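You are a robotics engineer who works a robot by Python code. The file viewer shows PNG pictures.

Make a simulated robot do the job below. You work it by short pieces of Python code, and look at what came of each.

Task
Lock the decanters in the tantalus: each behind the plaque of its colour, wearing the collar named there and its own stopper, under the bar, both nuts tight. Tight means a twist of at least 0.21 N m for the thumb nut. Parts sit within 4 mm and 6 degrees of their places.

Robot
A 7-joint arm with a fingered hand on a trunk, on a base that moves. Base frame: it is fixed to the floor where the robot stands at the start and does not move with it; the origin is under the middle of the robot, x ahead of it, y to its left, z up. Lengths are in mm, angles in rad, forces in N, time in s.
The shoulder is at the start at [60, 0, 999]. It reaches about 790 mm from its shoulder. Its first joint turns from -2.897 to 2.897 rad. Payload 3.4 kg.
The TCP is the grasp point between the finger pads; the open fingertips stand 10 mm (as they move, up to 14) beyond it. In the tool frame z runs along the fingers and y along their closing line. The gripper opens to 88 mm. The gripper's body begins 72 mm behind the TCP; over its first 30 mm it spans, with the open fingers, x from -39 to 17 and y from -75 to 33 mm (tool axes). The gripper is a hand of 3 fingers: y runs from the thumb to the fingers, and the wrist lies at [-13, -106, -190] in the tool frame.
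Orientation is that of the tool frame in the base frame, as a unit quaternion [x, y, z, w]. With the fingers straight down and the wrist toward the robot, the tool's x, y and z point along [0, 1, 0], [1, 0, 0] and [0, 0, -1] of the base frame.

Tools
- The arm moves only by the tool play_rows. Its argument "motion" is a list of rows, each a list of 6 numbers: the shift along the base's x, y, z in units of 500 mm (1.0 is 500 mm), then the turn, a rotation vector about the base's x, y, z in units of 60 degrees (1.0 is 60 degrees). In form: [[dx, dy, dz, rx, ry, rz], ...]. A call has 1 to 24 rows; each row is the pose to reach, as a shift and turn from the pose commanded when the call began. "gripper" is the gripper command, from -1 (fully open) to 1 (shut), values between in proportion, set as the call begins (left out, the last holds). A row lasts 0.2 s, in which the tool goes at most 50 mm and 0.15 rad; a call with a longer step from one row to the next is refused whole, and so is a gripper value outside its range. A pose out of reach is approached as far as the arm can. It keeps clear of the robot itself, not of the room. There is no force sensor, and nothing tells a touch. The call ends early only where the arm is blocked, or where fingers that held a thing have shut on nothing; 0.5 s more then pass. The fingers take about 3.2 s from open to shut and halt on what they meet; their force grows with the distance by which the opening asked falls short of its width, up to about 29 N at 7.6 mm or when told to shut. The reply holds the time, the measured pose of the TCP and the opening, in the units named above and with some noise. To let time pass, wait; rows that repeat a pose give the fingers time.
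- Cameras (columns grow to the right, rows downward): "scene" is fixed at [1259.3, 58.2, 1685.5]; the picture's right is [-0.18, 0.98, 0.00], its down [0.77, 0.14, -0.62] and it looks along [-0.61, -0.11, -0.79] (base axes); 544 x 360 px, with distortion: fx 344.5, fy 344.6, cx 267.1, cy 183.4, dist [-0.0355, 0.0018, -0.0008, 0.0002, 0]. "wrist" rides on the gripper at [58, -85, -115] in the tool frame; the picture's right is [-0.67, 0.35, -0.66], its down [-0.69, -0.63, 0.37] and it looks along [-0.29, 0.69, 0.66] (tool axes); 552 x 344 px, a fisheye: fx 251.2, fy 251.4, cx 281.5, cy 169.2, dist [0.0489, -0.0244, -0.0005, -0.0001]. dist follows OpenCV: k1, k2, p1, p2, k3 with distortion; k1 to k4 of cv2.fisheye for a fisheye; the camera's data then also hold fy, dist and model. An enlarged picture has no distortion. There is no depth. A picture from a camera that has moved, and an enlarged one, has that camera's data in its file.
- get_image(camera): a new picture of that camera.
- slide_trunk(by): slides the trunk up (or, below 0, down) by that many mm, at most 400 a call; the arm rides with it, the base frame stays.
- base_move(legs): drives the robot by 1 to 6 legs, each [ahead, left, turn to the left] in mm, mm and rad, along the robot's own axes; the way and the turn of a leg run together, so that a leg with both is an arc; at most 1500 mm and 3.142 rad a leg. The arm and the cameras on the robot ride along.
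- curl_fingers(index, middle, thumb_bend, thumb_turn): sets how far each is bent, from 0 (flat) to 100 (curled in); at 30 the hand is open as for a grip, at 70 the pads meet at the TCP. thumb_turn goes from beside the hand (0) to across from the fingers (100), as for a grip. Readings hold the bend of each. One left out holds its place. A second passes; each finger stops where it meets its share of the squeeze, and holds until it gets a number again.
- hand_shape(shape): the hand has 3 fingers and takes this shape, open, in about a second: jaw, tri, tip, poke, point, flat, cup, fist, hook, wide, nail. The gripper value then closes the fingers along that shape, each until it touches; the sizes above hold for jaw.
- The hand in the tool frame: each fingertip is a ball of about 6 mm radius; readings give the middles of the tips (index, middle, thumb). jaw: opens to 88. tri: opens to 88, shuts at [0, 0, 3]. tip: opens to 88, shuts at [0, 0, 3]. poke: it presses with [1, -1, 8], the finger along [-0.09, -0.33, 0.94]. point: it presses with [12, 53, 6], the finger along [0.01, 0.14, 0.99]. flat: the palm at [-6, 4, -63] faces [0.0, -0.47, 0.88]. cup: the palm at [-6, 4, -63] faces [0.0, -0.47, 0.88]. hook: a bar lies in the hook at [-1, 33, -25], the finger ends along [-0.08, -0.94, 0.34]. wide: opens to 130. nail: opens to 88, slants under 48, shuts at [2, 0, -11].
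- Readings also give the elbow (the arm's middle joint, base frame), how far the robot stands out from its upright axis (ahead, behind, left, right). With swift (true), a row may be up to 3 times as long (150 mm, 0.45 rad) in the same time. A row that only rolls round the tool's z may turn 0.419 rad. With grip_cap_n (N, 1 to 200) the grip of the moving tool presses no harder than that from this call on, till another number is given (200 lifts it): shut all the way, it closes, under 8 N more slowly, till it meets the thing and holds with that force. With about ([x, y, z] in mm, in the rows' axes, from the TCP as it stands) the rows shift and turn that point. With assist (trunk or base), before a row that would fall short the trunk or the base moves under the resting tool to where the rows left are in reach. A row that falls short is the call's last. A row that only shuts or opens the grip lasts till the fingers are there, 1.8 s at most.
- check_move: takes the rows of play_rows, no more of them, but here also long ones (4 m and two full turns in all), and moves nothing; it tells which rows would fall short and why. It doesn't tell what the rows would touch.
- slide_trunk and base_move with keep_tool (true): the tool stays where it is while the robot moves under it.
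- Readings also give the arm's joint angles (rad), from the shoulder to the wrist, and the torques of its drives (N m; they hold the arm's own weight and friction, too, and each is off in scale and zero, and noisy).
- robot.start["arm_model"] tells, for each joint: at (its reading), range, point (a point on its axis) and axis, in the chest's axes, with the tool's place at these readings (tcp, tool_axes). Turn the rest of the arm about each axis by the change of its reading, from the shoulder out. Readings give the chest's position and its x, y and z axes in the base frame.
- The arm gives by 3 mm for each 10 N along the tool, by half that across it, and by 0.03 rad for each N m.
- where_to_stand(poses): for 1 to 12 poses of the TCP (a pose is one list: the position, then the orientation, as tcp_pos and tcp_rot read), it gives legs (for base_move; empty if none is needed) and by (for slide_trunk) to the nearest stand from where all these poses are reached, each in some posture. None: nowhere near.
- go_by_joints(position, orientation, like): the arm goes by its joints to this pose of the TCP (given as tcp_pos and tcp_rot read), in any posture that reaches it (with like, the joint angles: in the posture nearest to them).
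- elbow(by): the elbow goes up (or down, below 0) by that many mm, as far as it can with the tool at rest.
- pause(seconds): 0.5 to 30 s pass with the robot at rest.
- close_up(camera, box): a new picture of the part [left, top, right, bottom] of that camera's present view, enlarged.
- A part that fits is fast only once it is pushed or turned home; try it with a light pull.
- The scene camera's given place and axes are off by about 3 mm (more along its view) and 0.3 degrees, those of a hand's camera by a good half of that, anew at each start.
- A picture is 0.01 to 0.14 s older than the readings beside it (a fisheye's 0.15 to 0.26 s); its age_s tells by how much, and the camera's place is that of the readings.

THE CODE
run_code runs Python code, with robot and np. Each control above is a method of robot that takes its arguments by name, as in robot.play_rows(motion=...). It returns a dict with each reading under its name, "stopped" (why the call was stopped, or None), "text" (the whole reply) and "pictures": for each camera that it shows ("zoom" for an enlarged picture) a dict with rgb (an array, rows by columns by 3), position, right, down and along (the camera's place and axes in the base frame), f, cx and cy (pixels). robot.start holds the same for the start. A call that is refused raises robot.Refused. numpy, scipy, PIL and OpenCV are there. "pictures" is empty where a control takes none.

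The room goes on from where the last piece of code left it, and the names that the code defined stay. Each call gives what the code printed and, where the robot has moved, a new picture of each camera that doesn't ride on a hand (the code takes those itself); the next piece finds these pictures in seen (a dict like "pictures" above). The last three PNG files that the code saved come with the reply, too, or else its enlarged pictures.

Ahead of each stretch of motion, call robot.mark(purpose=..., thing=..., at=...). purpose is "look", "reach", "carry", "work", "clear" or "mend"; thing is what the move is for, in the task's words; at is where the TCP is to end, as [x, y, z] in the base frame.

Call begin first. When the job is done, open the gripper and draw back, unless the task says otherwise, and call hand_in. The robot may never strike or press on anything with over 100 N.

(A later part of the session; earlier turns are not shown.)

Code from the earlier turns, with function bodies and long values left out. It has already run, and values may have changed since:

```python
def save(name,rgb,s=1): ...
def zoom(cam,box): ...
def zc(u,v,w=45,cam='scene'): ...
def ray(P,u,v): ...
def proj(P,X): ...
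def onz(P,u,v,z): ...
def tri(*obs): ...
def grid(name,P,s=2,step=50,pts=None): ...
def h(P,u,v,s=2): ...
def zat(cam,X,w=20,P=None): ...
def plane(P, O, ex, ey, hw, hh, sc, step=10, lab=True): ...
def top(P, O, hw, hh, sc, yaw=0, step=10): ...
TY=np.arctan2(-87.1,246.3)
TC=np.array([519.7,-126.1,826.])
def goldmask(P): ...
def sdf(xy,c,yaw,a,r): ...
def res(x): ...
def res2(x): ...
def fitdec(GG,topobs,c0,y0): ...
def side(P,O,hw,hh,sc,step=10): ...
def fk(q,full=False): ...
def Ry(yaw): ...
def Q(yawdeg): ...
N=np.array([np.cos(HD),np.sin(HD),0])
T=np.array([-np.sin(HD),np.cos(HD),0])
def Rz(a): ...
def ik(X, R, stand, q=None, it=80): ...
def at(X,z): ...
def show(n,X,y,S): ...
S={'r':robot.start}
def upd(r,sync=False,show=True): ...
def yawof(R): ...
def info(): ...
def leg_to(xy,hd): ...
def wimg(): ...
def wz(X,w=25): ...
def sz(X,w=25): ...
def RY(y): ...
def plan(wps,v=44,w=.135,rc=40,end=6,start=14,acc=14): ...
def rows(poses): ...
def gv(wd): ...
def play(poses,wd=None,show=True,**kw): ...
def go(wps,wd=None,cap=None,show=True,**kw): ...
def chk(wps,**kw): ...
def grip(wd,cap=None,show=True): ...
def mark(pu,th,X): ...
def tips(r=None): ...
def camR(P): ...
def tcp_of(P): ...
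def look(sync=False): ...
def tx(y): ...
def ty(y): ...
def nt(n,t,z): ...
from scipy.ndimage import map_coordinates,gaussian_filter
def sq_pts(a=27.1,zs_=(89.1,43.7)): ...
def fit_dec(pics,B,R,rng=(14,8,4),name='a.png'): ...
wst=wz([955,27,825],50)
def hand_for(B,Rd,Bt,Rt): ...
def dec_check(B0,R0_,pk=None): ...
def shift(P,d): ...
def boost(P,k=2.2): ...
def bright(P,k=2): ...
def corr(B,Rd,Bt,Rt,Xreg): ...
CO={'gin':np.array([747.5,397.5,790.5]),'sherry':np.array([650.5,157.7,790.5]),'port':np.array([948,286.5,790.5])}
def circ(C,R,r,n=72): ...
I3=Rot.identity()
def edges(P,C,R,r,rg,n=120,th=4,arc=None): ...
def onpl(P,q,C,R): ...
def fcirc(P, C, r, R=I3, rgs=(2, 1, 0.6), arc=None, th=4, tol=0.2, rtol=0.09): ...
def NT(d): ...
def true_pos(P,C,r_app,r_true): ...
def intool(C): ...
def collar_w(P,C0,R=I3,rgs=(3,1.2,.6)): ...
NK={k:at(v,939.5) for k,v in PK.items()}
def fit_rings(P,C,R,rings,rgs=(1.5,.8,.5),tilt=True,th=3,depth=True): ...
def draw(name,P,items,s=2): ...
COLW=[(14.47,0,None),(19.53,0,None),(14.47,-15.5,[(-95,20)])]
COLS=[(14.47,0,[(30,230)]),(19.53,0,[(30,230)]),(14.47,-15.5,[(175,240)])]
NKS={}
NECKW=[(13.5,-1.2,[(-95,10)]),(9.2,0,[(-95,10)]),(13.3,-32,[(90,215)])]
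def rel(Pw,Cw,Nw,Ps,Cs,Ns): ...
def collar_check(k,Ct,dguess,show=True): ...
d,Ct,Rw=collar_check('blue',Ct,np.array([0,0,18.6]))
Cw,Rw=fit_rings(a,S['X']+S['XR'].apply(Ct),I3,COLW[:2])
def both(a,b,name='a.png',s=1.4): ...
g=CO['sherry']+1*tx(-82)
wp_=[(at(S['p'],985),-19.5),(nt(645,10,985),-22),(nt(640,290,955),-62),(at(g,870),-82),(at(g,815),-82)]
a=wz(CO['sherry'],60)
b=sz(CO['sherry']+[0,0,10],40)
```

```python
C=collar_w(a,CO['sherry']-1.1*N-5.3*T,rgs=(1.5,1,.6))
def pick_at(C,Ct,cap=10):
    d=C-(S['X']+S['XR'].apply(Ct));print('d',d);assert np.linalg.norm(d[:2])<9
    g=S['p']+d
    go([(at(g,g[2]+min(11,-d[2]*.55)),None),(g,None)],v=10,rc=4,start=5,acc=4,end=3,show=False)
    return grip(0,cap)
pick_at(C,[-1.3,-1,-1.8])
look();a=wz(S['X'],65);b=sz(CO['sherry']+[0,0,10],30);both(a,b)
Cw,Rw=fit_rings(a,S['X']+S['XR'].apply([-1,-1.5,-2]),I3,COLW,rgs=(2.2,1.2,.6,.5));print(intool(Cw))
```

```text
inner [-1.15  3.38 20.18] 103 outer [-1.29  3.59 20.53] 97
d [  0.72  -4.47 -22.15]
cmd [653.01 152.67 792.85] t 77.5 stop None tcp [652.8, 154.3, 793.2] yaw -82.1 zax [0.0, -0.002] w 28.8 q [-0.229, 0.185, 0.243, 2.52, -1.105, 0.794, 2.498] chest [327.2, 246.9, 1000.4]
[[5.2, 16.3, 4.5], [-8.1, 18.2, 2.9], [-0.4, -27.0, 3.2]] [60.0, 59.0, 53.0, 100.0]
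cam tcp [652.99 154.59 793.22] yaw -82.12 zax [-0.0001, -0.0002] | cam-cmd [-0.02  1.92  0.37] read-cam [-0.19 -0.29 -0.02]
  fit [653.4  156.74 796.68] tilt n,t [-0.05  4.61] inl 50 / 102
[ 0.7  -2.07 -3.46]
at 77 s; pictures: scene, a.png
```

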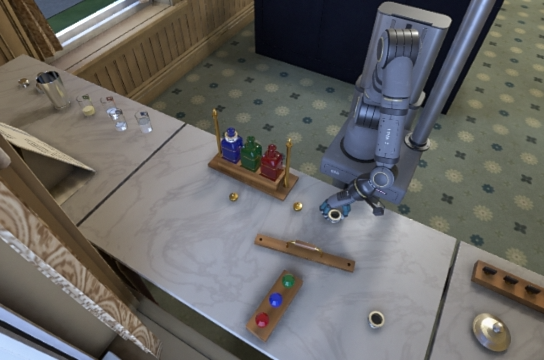

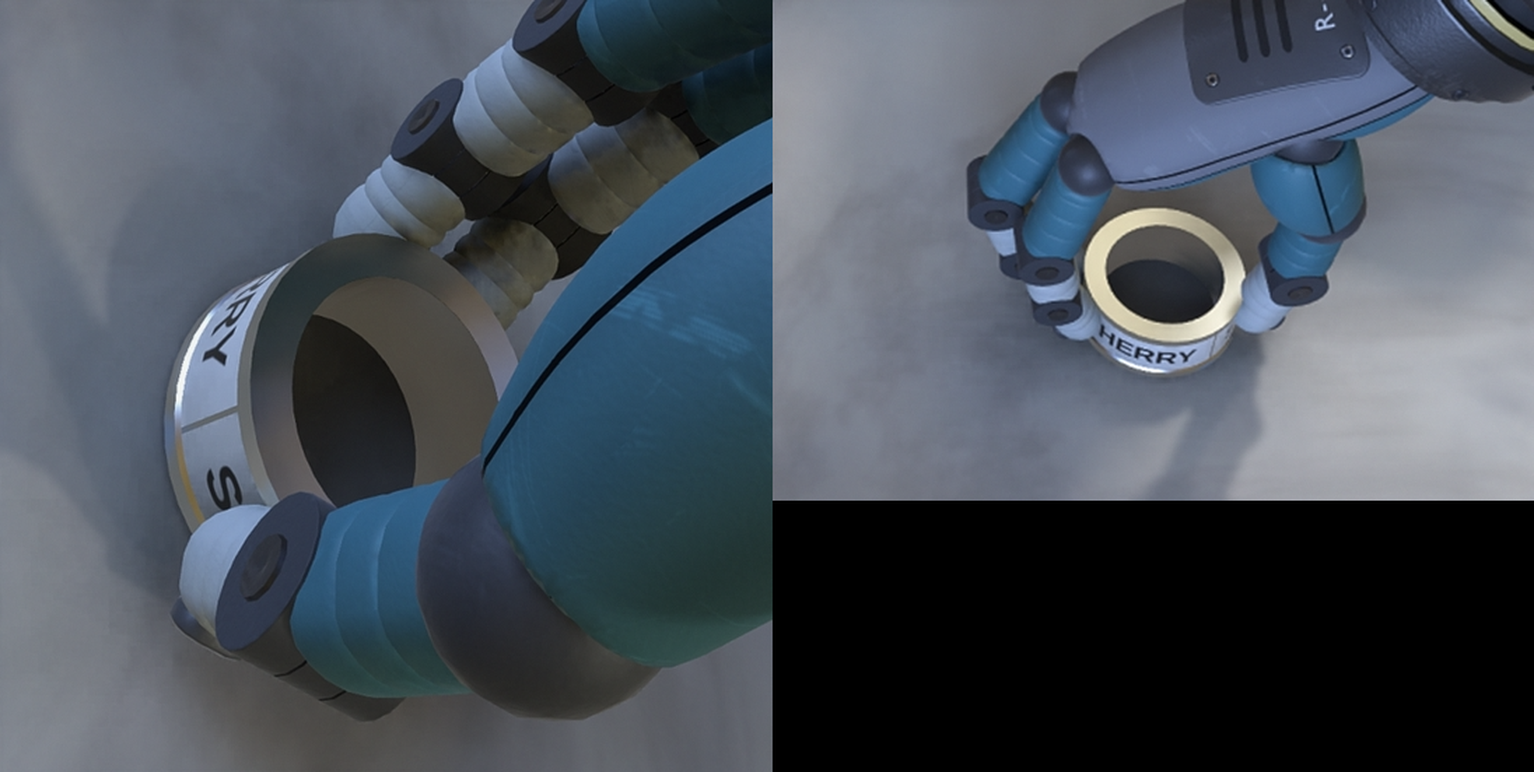

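```python
def coarse(P,C,R,rings,span=8,step=.5):
    im=np.asarray(P['rgb']).astype(float)
    gx_=np.stack([gaussian_filter(im[...,k],1.3,order=(0,1)) for k in range(3)],-1);gy_=np.stack([gaussian_filter(im[...,k],1.3,order=(1,0)) for k in range(3)],-1)
    Xs=[];Tn=[]
    for r,dz,arc in rings:
        X,u=circ(C+R.apply([0,0,dz]),R,r,72);ok=np.ones(72,bool)
        if arc is not None:
            ang=np.degrees(np.arctan2(u@T,u@N));ok=np.any([((ang-a0)%360)<=(a1-a0) for a0,a1 in arc],axis=0)
        Xs.append(X[ok]);Tn.append(np.cross(R.apply([0,0,1.]),u)[ok])
    Xs=np.vstack(Xs);Tn=np.vstack(Tn);t=proj(P,Xs+Tn*.1)-proj(P,Xs);t/=np.linalg.norm(t,axis=1)[:,None];n=t[:,::-1]*[1,-1]
    best=(-1,None)
    for dx in np.arange(-span,span+.01,step):
        for dy in np.arange(-span,span+.01,step):
            q=np.round(proj(P,Xs+[dx,dy,0])).astype(int);u=np.clip(q[:,0],0,im.shape[1]-1);v=np.clip(q[:,1],0,im.shape[0]-1)
            gn=np.linalg.norm(gx_[v,u]*n[:,:1]+gy_[v,u]*n[:,1:],axis=1);gt=np.linalg.norm(gx_[v,u]*t[:,:1]+gy_[v,u]*t[:,1:],axis=1)
            sc=np.sqrt(np.clip(gn-2*gt,0,12)).sum()
            if sc>best[0]: best=(sc,np.array([dx,dy,0]))
    return C+best[1]
def collar_check(k,Ct,dz):
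    look();a=wz(S['X']-[0,0,10],65);b=sz(NK[k]+[0,0,10],25)
    Cw,Rw=fit_rings(a,coarse(a,S['X']+S['XR'].apply(Ct),I3,COLW,6),I3,COLW,rgs=(1.2,.8,.5,.4),th=2);print('collar in tool',intool(Cw))
    Cs,_=fit_rings(b,coarse(b,NKS[k]+[0,0,dz],Rw,COLS),Rw,COLS,tilt=False,depth=False,rgs=(1.2,.8,.5))
    N0=Cw-(Cs-NKS[k]);N0=a['position']+(N0-a['position'])*.981;ab=bright(a,1.6)
    Nw,_=fit_rings(ab,coarse(ab,N0,I3,NECKW,7),I3,NECKW,tilt=False,rgs=(1.2,1,.7,.5),th=2)
    print('wrist only',NT(Cw-(a['position']+(Nw-a['position'])/.983)))
    d=rel(a,Cw,Nw,b,Cs,NKS[k])
    draw('a.png',bright(a,1.4),[(Cw,Rw,COLW,(0,255,0)),(Nw,I3,NECKW,(255,255,0))],1.5);draw('b.png',b,[(Cs,Rw,COLS,(0,255,0)),(NKS[k],I3,[(13.3,-32)],(255,255,0))],1.5)
    S['ab']=(a,b)
    return d,intool(Cw),Rw
Cw,Rw=fit_rings(a,coarse(a,S['X']+S['XR'].apply([-1,-4,-2]),I3,COLW[:2]),I3,COLW[:2],th=2);Ct=intool(Cw);print(Ct)
mark('carry','SHERRY collar',at(NK['green'],925))
g=NKS['green']+(1.5-Ct[1])*N+(0.8-Ct[0])*T
wp_=[(at(S['p'],880),None),(nt(640,290,965),-62),(nt(645,75,985),-21),(at(g,983),-19.5),(at(g,963),-19.5)]
go(wp_,rc=[35,80,60,15],start=6,acc=11)
print(S['r']['fingertips'])
d,Ct,Rw=collar_check('green',Ct,22)
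```

```text
fit [649.89 159.01 794.95] tilt n,t [ 0.01 -0.31] inl 151 / 170
[-2.46 -4.8  -1.73]
cmd [ 524.98 -126.62  963.  ] t 81.5 stop None tcp [525.7, -127.8, 961.4] yaw -19.4 zax [0.002, -0.003] w 29.2 q [-0.213, 0.075, -1.363, 2.018, 0.824, 0.983, -1.578] chest [327.1, 246.0, 998.6]
[[5.6, 16.1, 3.2], [-8.1, 18.2, 2.9], [0.0, -27.5, 3.1]]
cam tcp [ 525.21 -126.47  961.93] yaw -19.39 zax [0.0034, -0.0015] | cam-cmd [ 0.23  0.15 -1.07] read-cam [ 0.49 -1.33 -0.53]
  fit [ 519.52 -128.28  962.86] tilt n,t [-0.78 -0.13] inl 180 / 197
collar in tool [-3.6  -4.77 -0.94]
  fit [ 520.76 -125.65  961.5 ] tilt n,t [-0.78 -0.13] inl 99 / 128
  fit [ 519.46 -127.93  945.6 ] tilt n,t [0. 0.] inl 100 / 110
wrist only [-1.23  0.75 19.52]
offset n,t,z: wrist [-0.85  0.46 18.92] scene [-0.88  0.85 18.72] l,m -1.7 -3.3
at 82 s; pictures: scene, a.png, b.png
```

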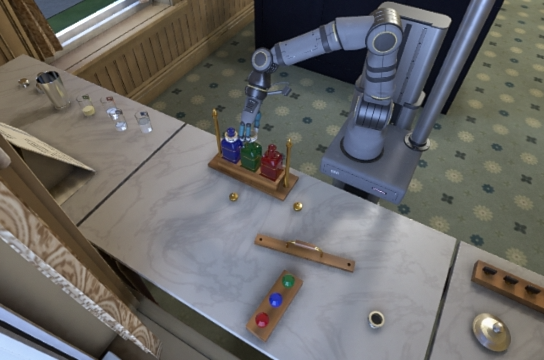

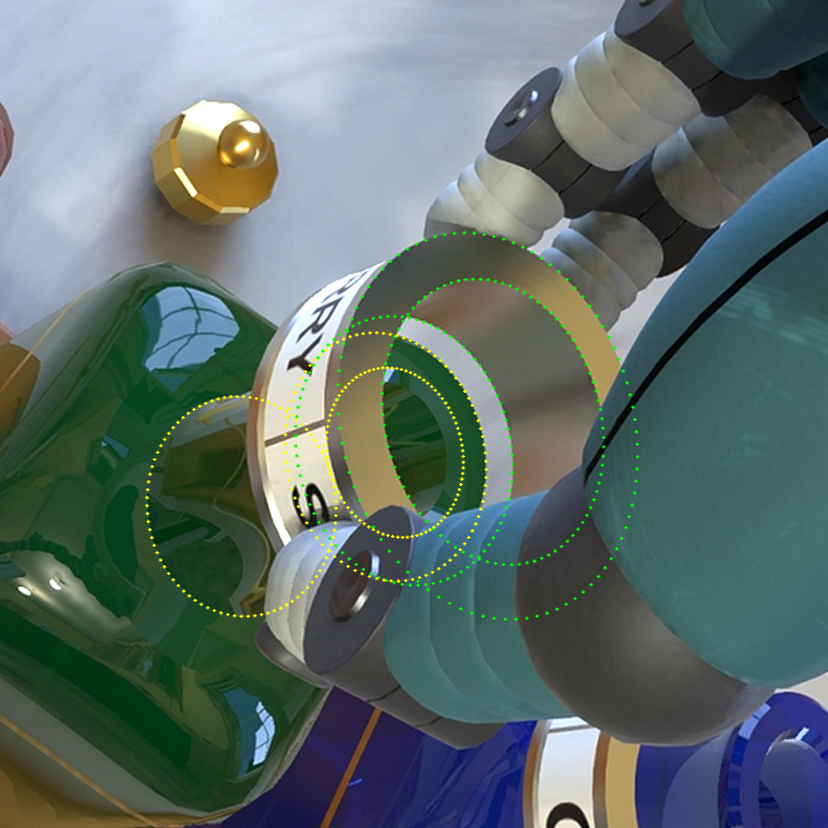

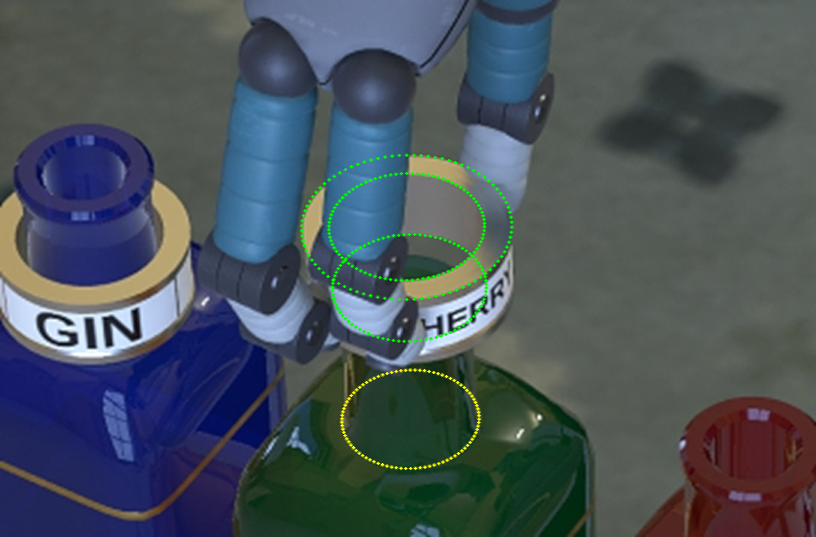

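```python
def slide_collar(k,d,Ct,name):
    g=S['p']-at(d*.85,0)
    play([(g-[0,0,z],S['R']) for z in (1,3,6,9,12)],show=False)
    look();a=wz(S['X']-[0,0,10],65)
    Cw,Rw=fit_rings(a,S['X']+S['XR'].apply(Ct),I3,COLW[:2],th=2);print(intool(Cw))
    if np.linalg.norm(intool(Cw)-Ct)>2 or Rw.magnitude()>.05 or S['X'][2]-S['p'][2]>2:
        both(a,sz(NK[k],25));print('CHECK');return
    tot=d[2]+16
    play([(g-[0,0,z],S['R']) for z in (16,22,28,tot-2.5,tot)],show=False)
    mark('clear',name,at(S['p'],980))
    grip(60)
    look();a=wz(S['X']-[0,0,5],75);b=sz(NK[k]-[0,0,15],30);both(a,b)
slide_collar('green',d,Ct,'SHERRY collar')
```

```text
cam tcp [ 523.84 -127.82  950.57] yaw -19.48 zax [0.0048, -0.001] | cam-cmd [-1.65 -0.42 -0.43] read-cam [1.76 0.12 1.23]
  fit [ 517.94 -129.36  951.81] tilt n,t [-0.9  -0.89] inl 142 / 162
[-3.42 -5.04 -1.27]
cmd [ 525.49 -127.4   928.18] t 85.7 stop None tcp [526.3, -128.4, 929.8] yaw -19.4 zax [0.001, -0.002] w 61.3 q [-0.072, 0.208, -1.265, 2.072, 1.007, 0.991, -1.744] chest [327.1, 246.0, 998.6]
[[4.6, 35.2, 4.3], [-8.5, 37.1, 3.6], [-0.3, -37.0, 2.4]] [43.0, 43.0, 42.0, 99.0]
cam tcp [ 525.34 -127.08  928.24] yaw -19.41 zax [0.0048, 0.0005] | cam-cmd [-0.15  0.31  0.05] read-cam [ 0.96 -1.32  1.56]
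at 86 s; pictures: scene, a.png
```

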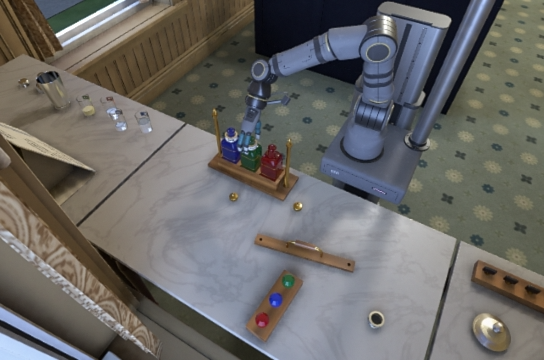

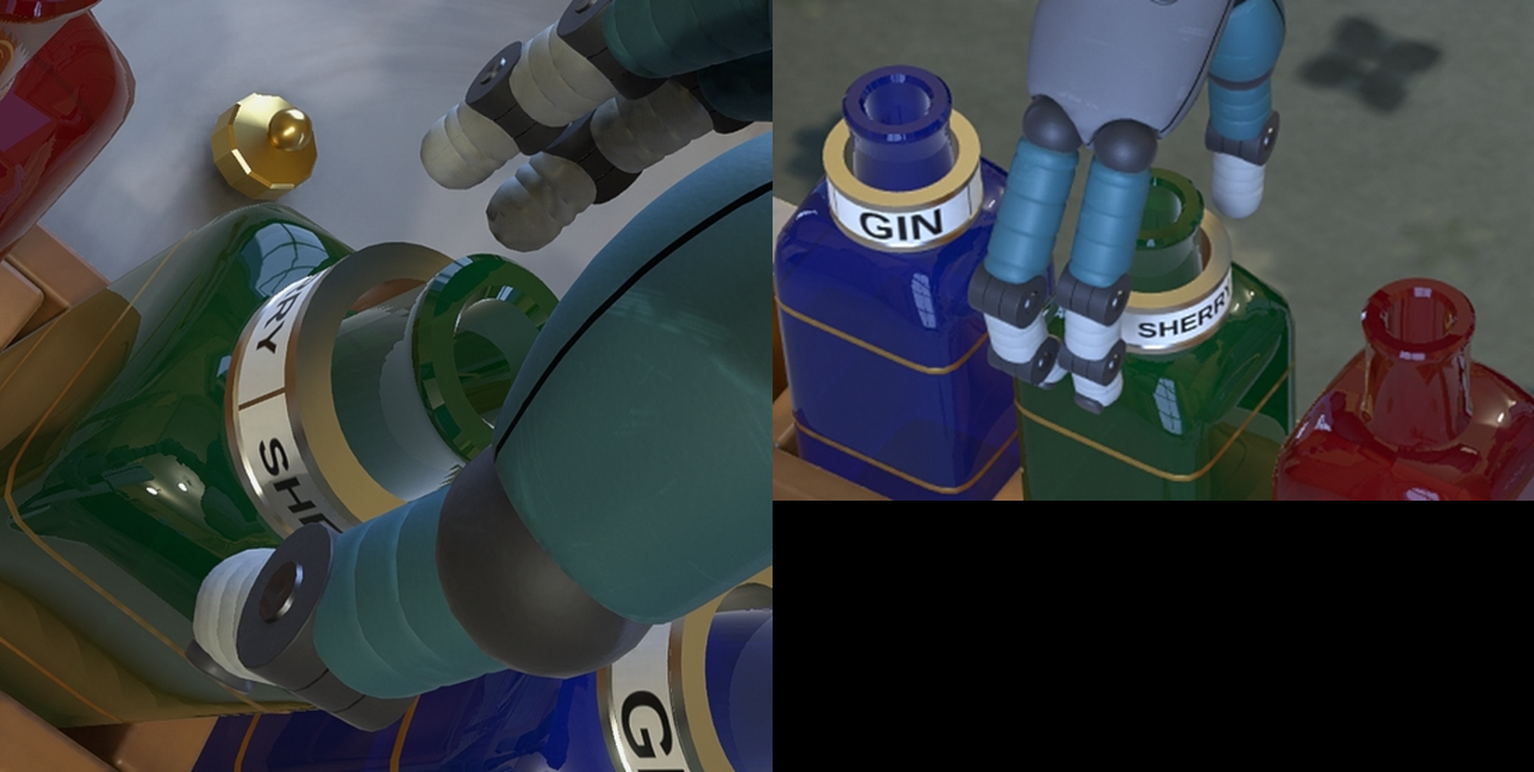

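```python
mark('reach','PORT collar',at(CO['port'],790))
g=CO['port']+1*tx(-25)
wp_=[(at(S['p'],985),-19.5),(nt(635,95,985),-19.5),(at(g,880),-25),(at(g,815),-25)]
chk(wp_,rc=[28,50,35])
go(wp_,rc=[28,50,35])
look();a=wz(CO['port'],60);b=sz(CO['port']+[0,0,10],40);both(a,b)
C=collar_w(a,coarse(a,CO['port'],I3,COLW[:2],9),rgs=(1.8,1,.6))
draw('c.png',a,[(C,I3,COLW,(0,255,0))],1.3)
```

```text
20 rows: every row is in reach
fingertips at the last pose, as now bent (base frame): [[984.0, 275.0, 811.0], [978.0, 263.0, 812.0], [915.0, 301.0, 812.0]]
cmd [948.92 286.41 815.  ] t 90.9 stop None tcp [949.4, 283.8, 812.9] yaw -24.7 zax [-0.002, -0.004] w 61.9 q [-1.016, 0.895, -0.7, 1.456, 0.239, 0.422, 0.565] chest [327.9, 248.3, 999.2]
cam tcp [948.45 284.41 811.88] yaw -24.97 zax [-0.0036, -0.004] | cam-cmd [-0.48 -2.   -3.12] read-cam [ 0.95 -0.61  1.02]
inner [-2.64 -4.94 16.83] 97 outer [-2.65 -5.   16.79] 82
at 91 s; pictures: scene, a.png, c.png
```

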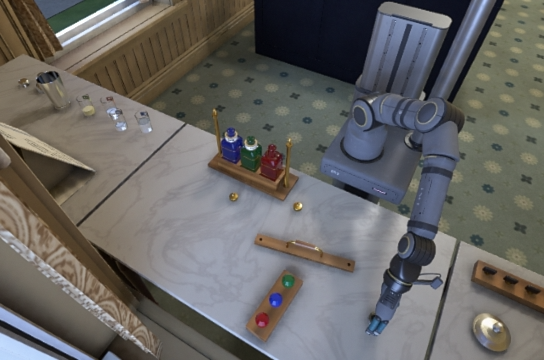

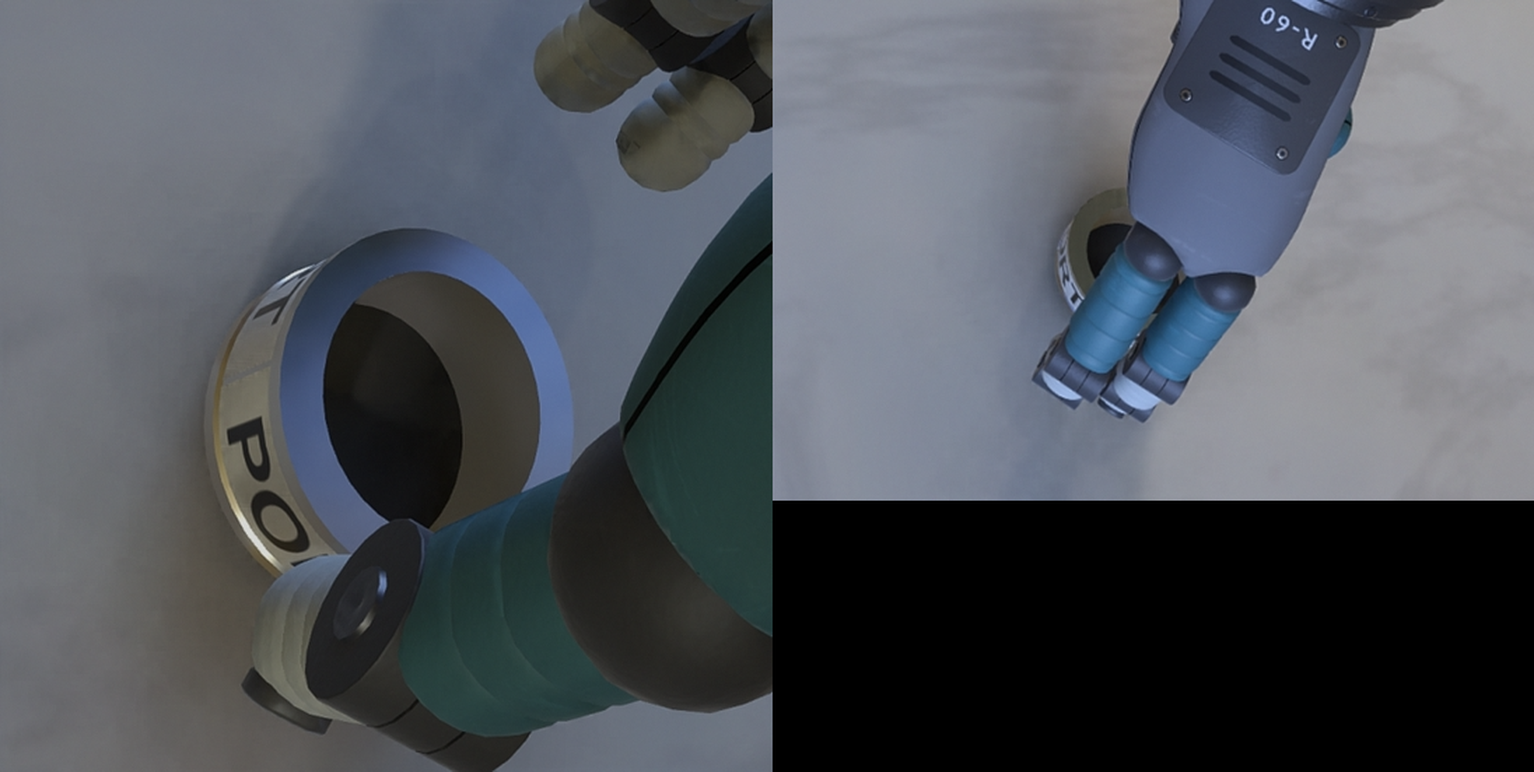

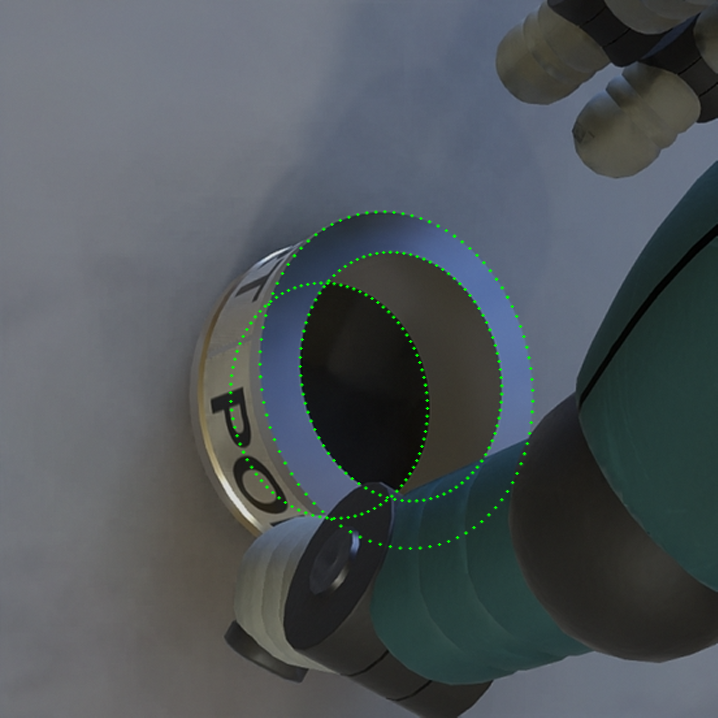

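```python
r=pick_at(C,[-1.0,-1,-3.0])
look();a=wz(S['X'],65);b=sz(CO['port']+[0,0,10],30);both(a,b,'c.png')
Cw,Rw=fit_rings(a,coarse(a,S['X']+S['XR'].apply([-1,-3,-2]),I3,COLW[:2]),I3,COLW[:2],th=2);Ct=intool(Cw);print(Ct)
if 25<r['width']<35 and Ct[2]<.5 and Rw.magnitude()<.04:
    mark('carry','PORT collar',at(NK['red'],925))
    g=NKS['red']+(2-Ct[1])*N+(0-Ct[0])*T
    wp_=[(at(S['p'],885),None),(nt(640,150,985),-19.5),(at(g,983),-19.5),(at(g,964.5),-19.5)]
    go(wp_,rc=[35,55,15],start=6,acc=11)
    print(S['r']['fingertips'])
    d,Ct,Rw=collar_check('red',Ct,21)
```

```text
d [ -4.37   0.1  -19.8 ]
cmd [944.56 286.51 795.2 ] t 94.0 stop None tcp [945.3, 285.7, 795.4] yaw -24.7 zax [-0.002, -0.004] w 31.6 q [-1.025, 0.92, -0.693, 1.48, 0.244, 0.38, 0.581] chest [328.0, 248.4, 999.2]
[[4.7, 18.9, 2.3], [-9.5, 20.0, 2.6], [0.5, -25.6, 3.7]] [58.0, 57.0, 55.0, 100.0]
cam tcp [944.12 287.22 795.63] yaw -24.86 zax [-0.0026, -0.0031] | cam-cmd [-0.44  0.71  0.43] read-cam [ 1.18 -1.52 -0.23]
  fit [940.8  286.97 795.56] tilt n,t [ 0.33 -0.34] inl 159 / 176
[-1.62 -2.9   0.08]
cmd [548.74 -56.55 964.5 ] t 99.4 stop None tcp [549.1, -55.8, 966.0] yaw -19.5 zax [0.004, 0.001] w 30.5 q [-0.23, -0.541, -1.011, 2.267, 0.01, 0.707, -0.829] chest [327.0, 246.0, 998.1]
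[[4.7, 18.9, 2.3], [-9.5, 20.0, 2.6], [0.5, -25.6, 3.7]]
cam tcp [547.61 -55.84 965.05] yaw -19.55 zax [0.0027, -0.0023] | cam-cmd [-1.13  0.71  0.55] read-cam [1.49 0.04 0.95]
  fit [544.21 -57.03 964.04] tilt n,t [-0.76 -0.14] inl 192 / 212
collar in tool [-2.26 -2.81  1.01]
  fit [544.66 -53.99 960.5 ] tilt n,t [-0.76 -0.14] inl 102 / 120
  fit [543.8  -56.99 945.71] tilt n,t [0. 0.] inl 101 / 111
wrist only [-1.03  1.15 20.65]
offset n,t,z: wrist [-0.83  1.   20.32] scene [-0.84  2.1  19.81] l,m -2.0 -1.2
at 99 s; pictures: scene, c.png, a.png, b.png
```

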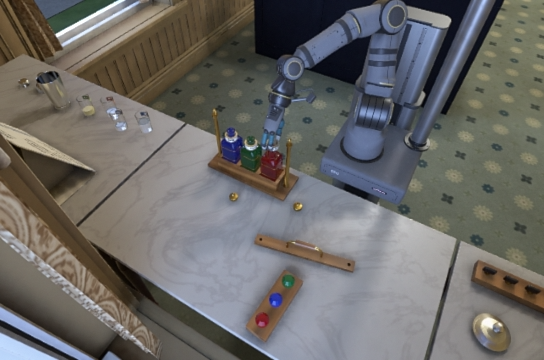

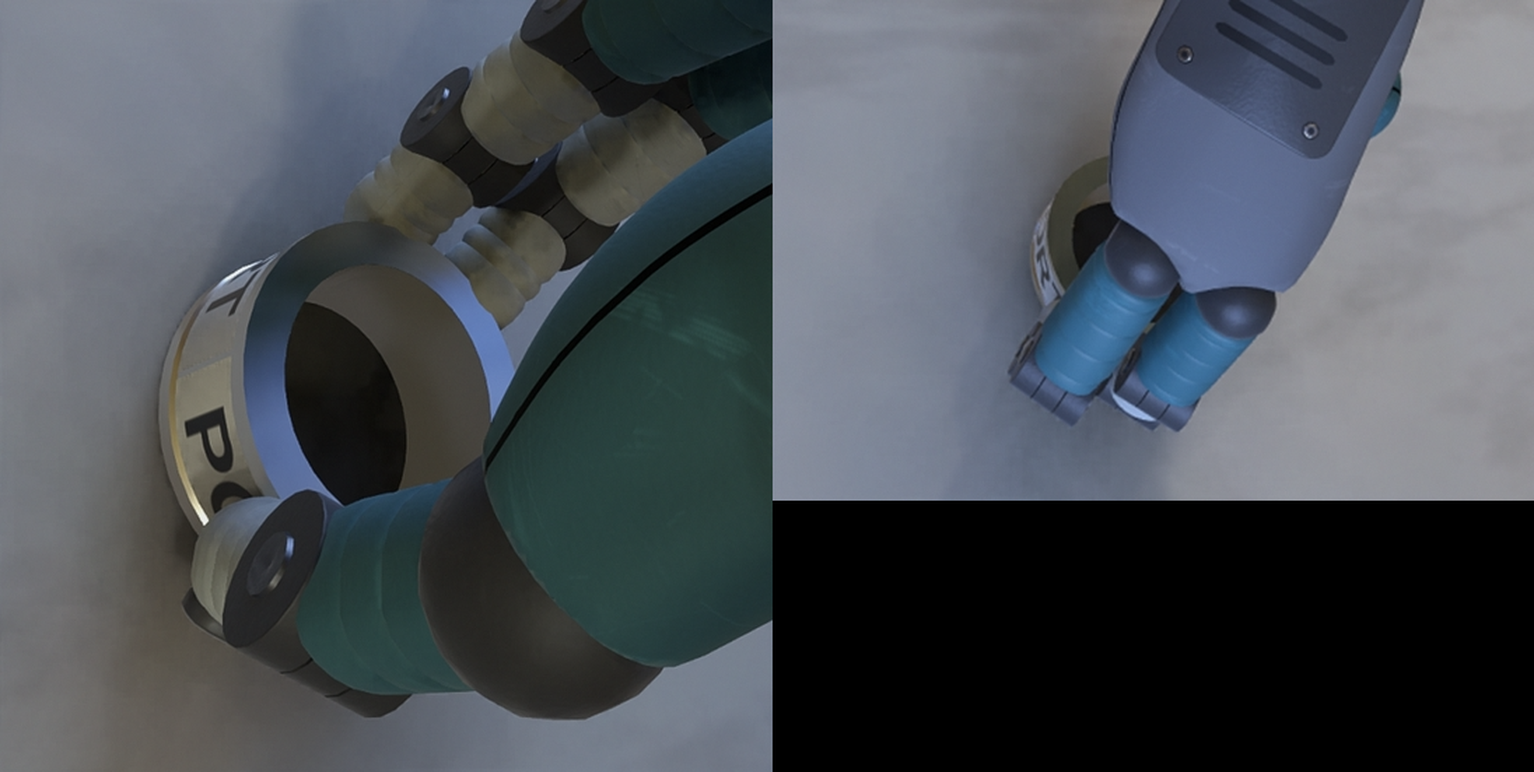

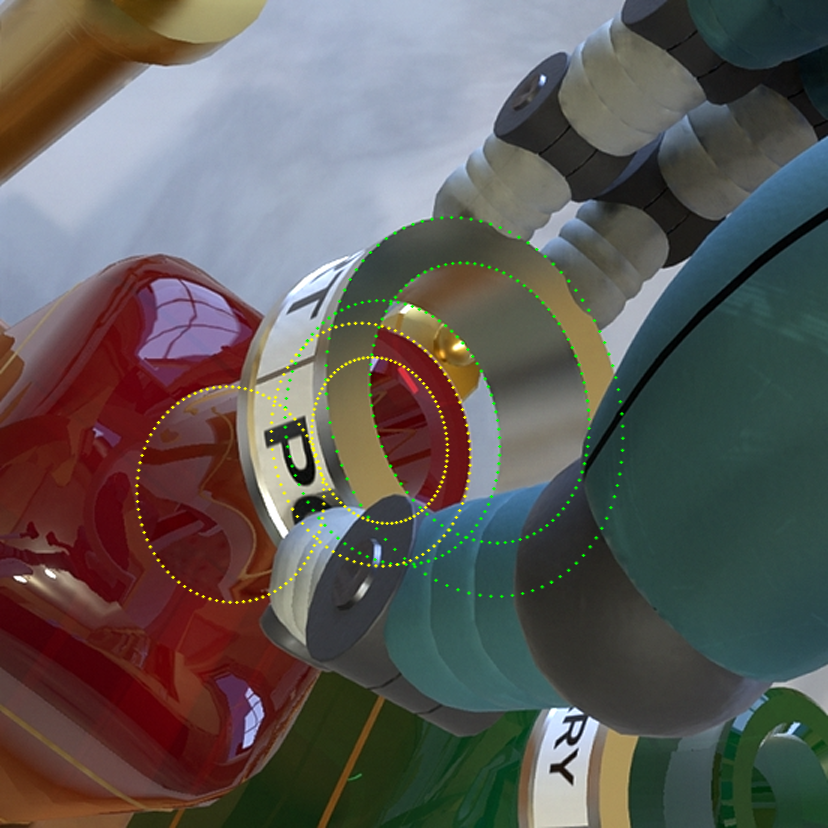

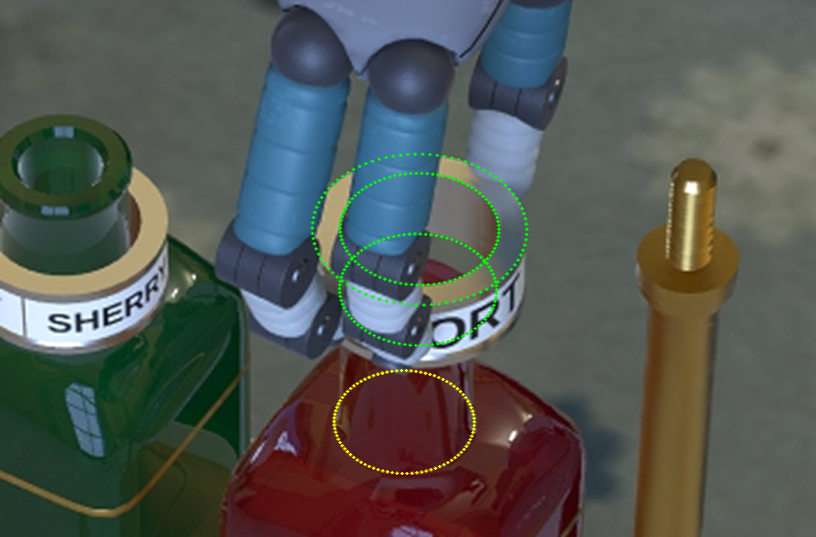

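```python
slide_collar('red',d,Ct,'PORT collar')
sst=sz([956,27,835],42);grid('b.png',sst)
STP={'green':np.array([902.1,50.5,841.]),'blue':np.array([956.7,26.9,841.]),'red':np.array([1011,3.3,841.])}
save('c.png',np.vstack([np.hstack([top(P,STP[k],22,22,9,TY,5) for k in STP]) for P in (sst,wst)]))
```

```text
cam tcp [548.53 -57.13 952.38] yaw -19.58 zax [0.0034, -0.001] | cam-cmd [-0.43  0.89 -0.12] read-cam [-0.53 -0.47  1.02]
  fit [546.37 -59.62 949.22] tilt n,t [-1.79 -0.16] inl 143 / 177
[-3.08 -1.21  3.16]
CHECK
at 101 s; pictures: scene, a.png, b.png, c.png
```

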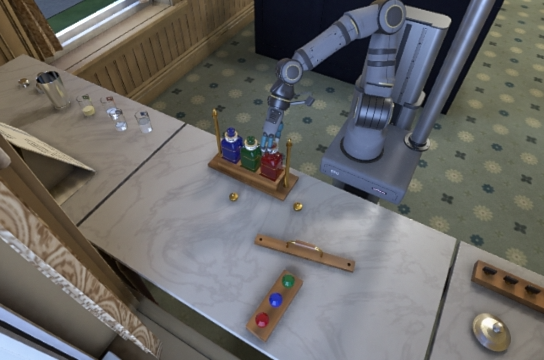

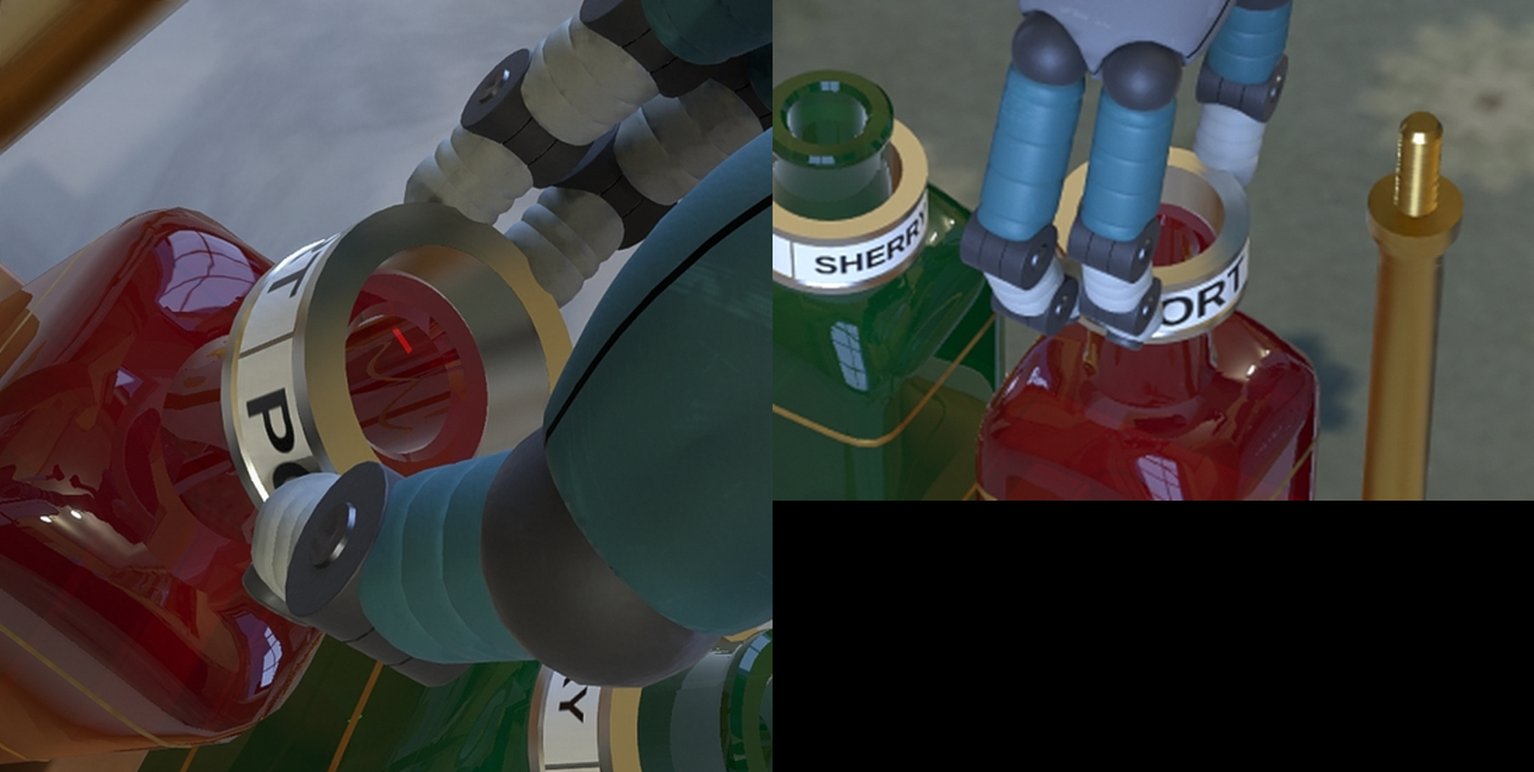

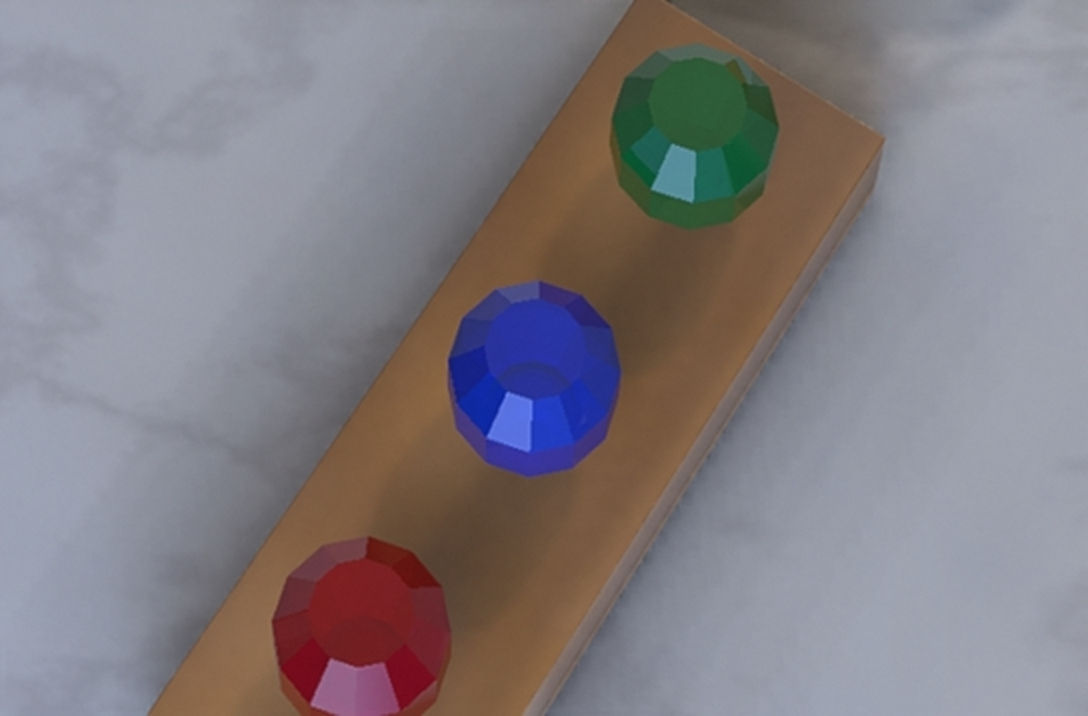

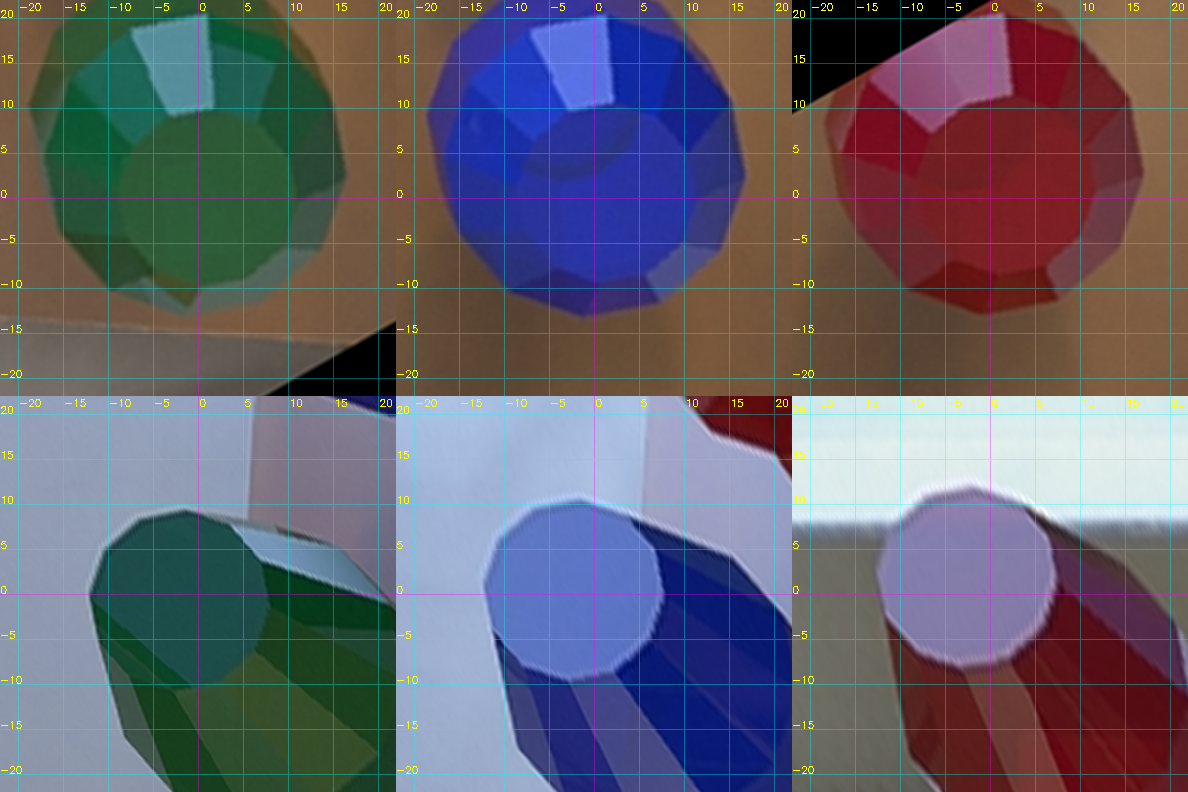

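```python
g=S['p'].copy();tot=d[2]+16-12
play([(g-[0,0,z],S['R']) for z in (4,10,16,tot-2.5,tot)],show=False)
mark('clear','PORT collar',at(S['p'],980))
grip(56)
look();a=wz(S['X']-[0,0,5],75);b=sz(NK['green']-[0,0,15],40);both(a,b)
for k in STP:
    for y in (-23,-53,-68,7,22):
        print(k,y,end=' ');print(robot.check_move(motion=rows([(at(S['p'],985),S['R']),(nt(650,150,985),S['R']),(at(STP[k],900)-25*N,RY(y)),(at(STP[k],862),RY(y)),(at(STP[k],828),RY(y))]))['text'].split('\n')[0])
```

```text
cmd [548.96 -58.02 928.44] t 103.4 stop None tcp [549.0, -58.3, 929.6] yaw -19.6 zax [0.004, -0.002] w 58.5 q [-0.328, -0.515, -1.154, 2.325, 0.035, 0.593, -0.908] chest [327.0, 246.0, 998.1]
[[6.2, 34.3, 4.4], [-9.9, 32.9, 3.2], [-1.1, -35.1, 3.0]] [45.0, 45.0, 43.0, 100.0]
cam tcp [548.47 -59.01 930.75] yaw -19.59 zax [0.0038, -0.0025] | cam-cmd [-0.5  -0.99  2.31] read-cam [ 0.53  0.71 -1.15]
green -23 every row is in reach
green -53 every row is in reach
green -68 every row is in reach
green 7 every row is in reach
green 22 every row is in reach
blue -23 every row is in reach
blue -53 every row is in reach
blue -68 every row is in reach
blue 7 every row is in reach
blue 22 every row is in reach
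red -23 every row is in reach
red -53 every row is in reach
red -68 would fall short: row 4, 5 (row 4: the arm is stretched; short by 38.0 mm and 0.0 rad; no clear posture reaches the last pose from here; it does with the base 100.0 mm ahead and 0.0 to the left; it does with the tool turned by [0.192, -0.489, 0.0] rad about the base axes; with assist the robot looks for a place from which the rows are in reach)
red 7 would fall short: row 4, 5 (row 4: the arm is stretched; short by 12.0 mm and 0.0 rad; no clear posture reaches the last pose from here; it does with the base 100.0 mm ahead and 0.0 to the left; it does with the tool turned by [-0.157, -0.209, 0.0] rad about the base axes; with assist the robot looks for a place from which the rows are in reach)
red 22 would fall short: row 3, 4, 5 (row 3: the arm is stretched; short by 10.0 mm and 0.017 rad; no clear posture reaches the last pose from here; it does with the base 100.0 mm ahead and 0.0 to the left; it does with the tool turned by [-0.209, -0.489, 0.0] rad about the base axes; with assist the robot looks for a place from which the rows are in reach)
at 103 s; pictures: scene, a.png
```

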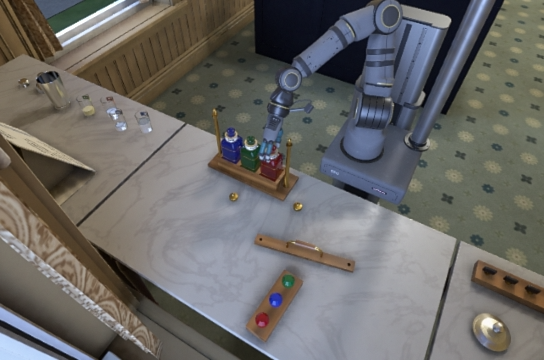

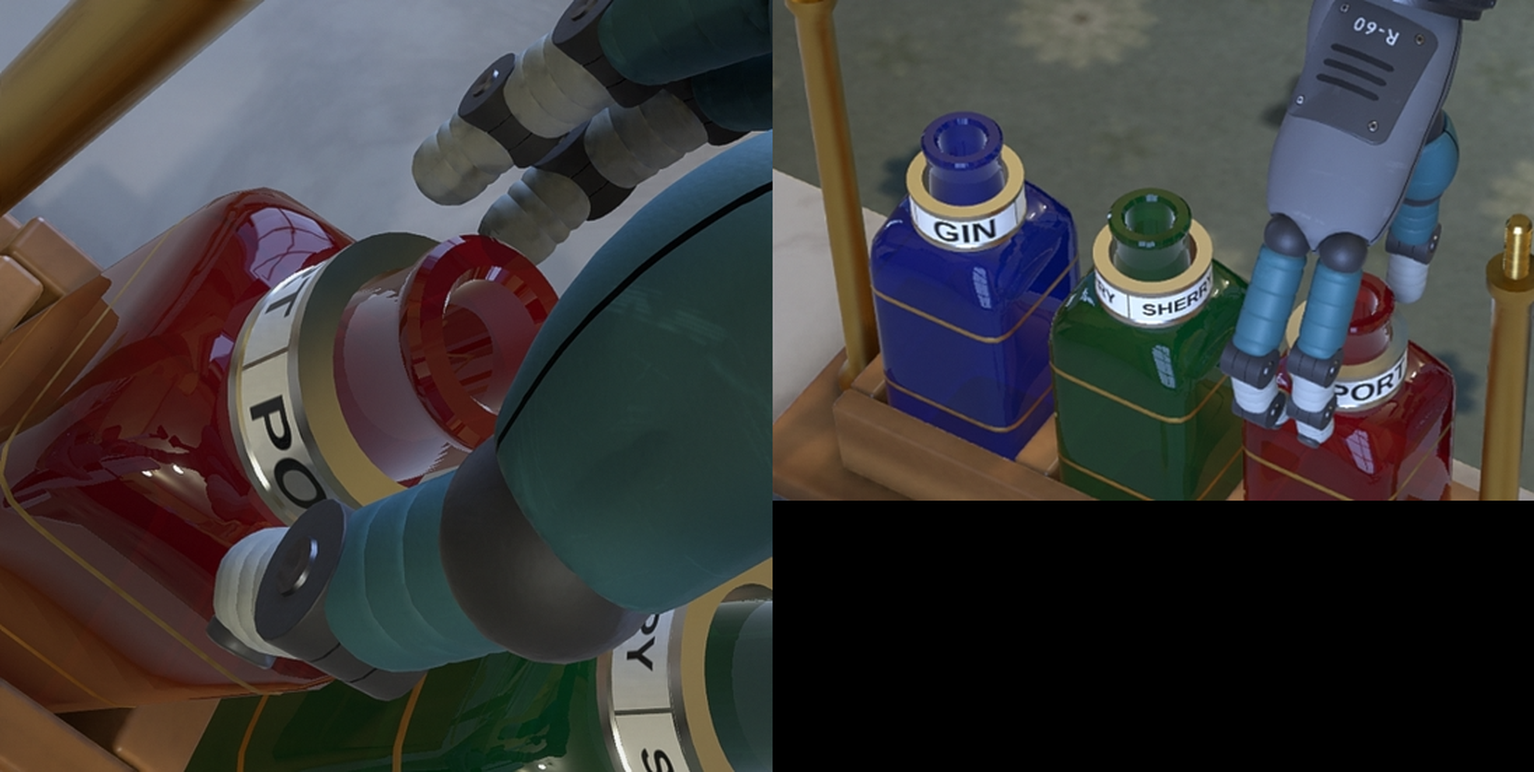

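```python
mark('reach','green stopper',at(STP['green'],831))
g=STP['green']-1.5*N-1*T
wp_=[(at(S['p'],985),-19.5),(nt(640,150,985),-22),(at(g,915),-66),(at(g,857),-66)]
go(wp_,wd=52,rc=[25,50,30])
look();a=wz(STP['green']-[0,0,10],65);b=sz(STP['green'],40);grid('a.png',bright(a,1.3));grid('b.png',b)
save('c.png',np.hstack([top(bright(a,1.5),STP['green']-[0,0,z],25,25,10,TY,5) for z in (-3,6)]))
snk=sz(at(TC,945),40)
NKS0=dict(NKS)
for k in NK:
    c1=fcirc(snk,NKS0[k],9.2,rgs=(1.5,1,.8),th=1.5,tol=.3,rtol=.04);print(k,NT(c1[0]-NK[k]),c1[1:]);NKS[k]=c1[0]
```

```text
cmd [900.35  50.06 857.  ] t 107.1 stop None tcp [902.7, 49.0, 857.8] yaw -66.0 zax [0.002, 0.002] w 54.2 q [-0.723, 0.846, -0.834, 1.452, 0.086, 0.658, 0.962] chest [327.9, 246.7, 999.5]
cam tcp [902.92  50.94 857.87] yaw -66.06 zax [-0.0016, 0.0034] | cam-cmd [2.57 0.88 0.87] read-cam [-0.22 -1.94 -0.07]
red [-0.85 -0.67  0.  ] (9.170017836312661, 76)
green [-1.22 -1.7   0.  ] (9.095725635920475, 85)
blue [-1.35 -0.51  0.  ] (9.125199013605075, 88)
at 107 s; pictures: scene, a.png, b.png, c.png
```

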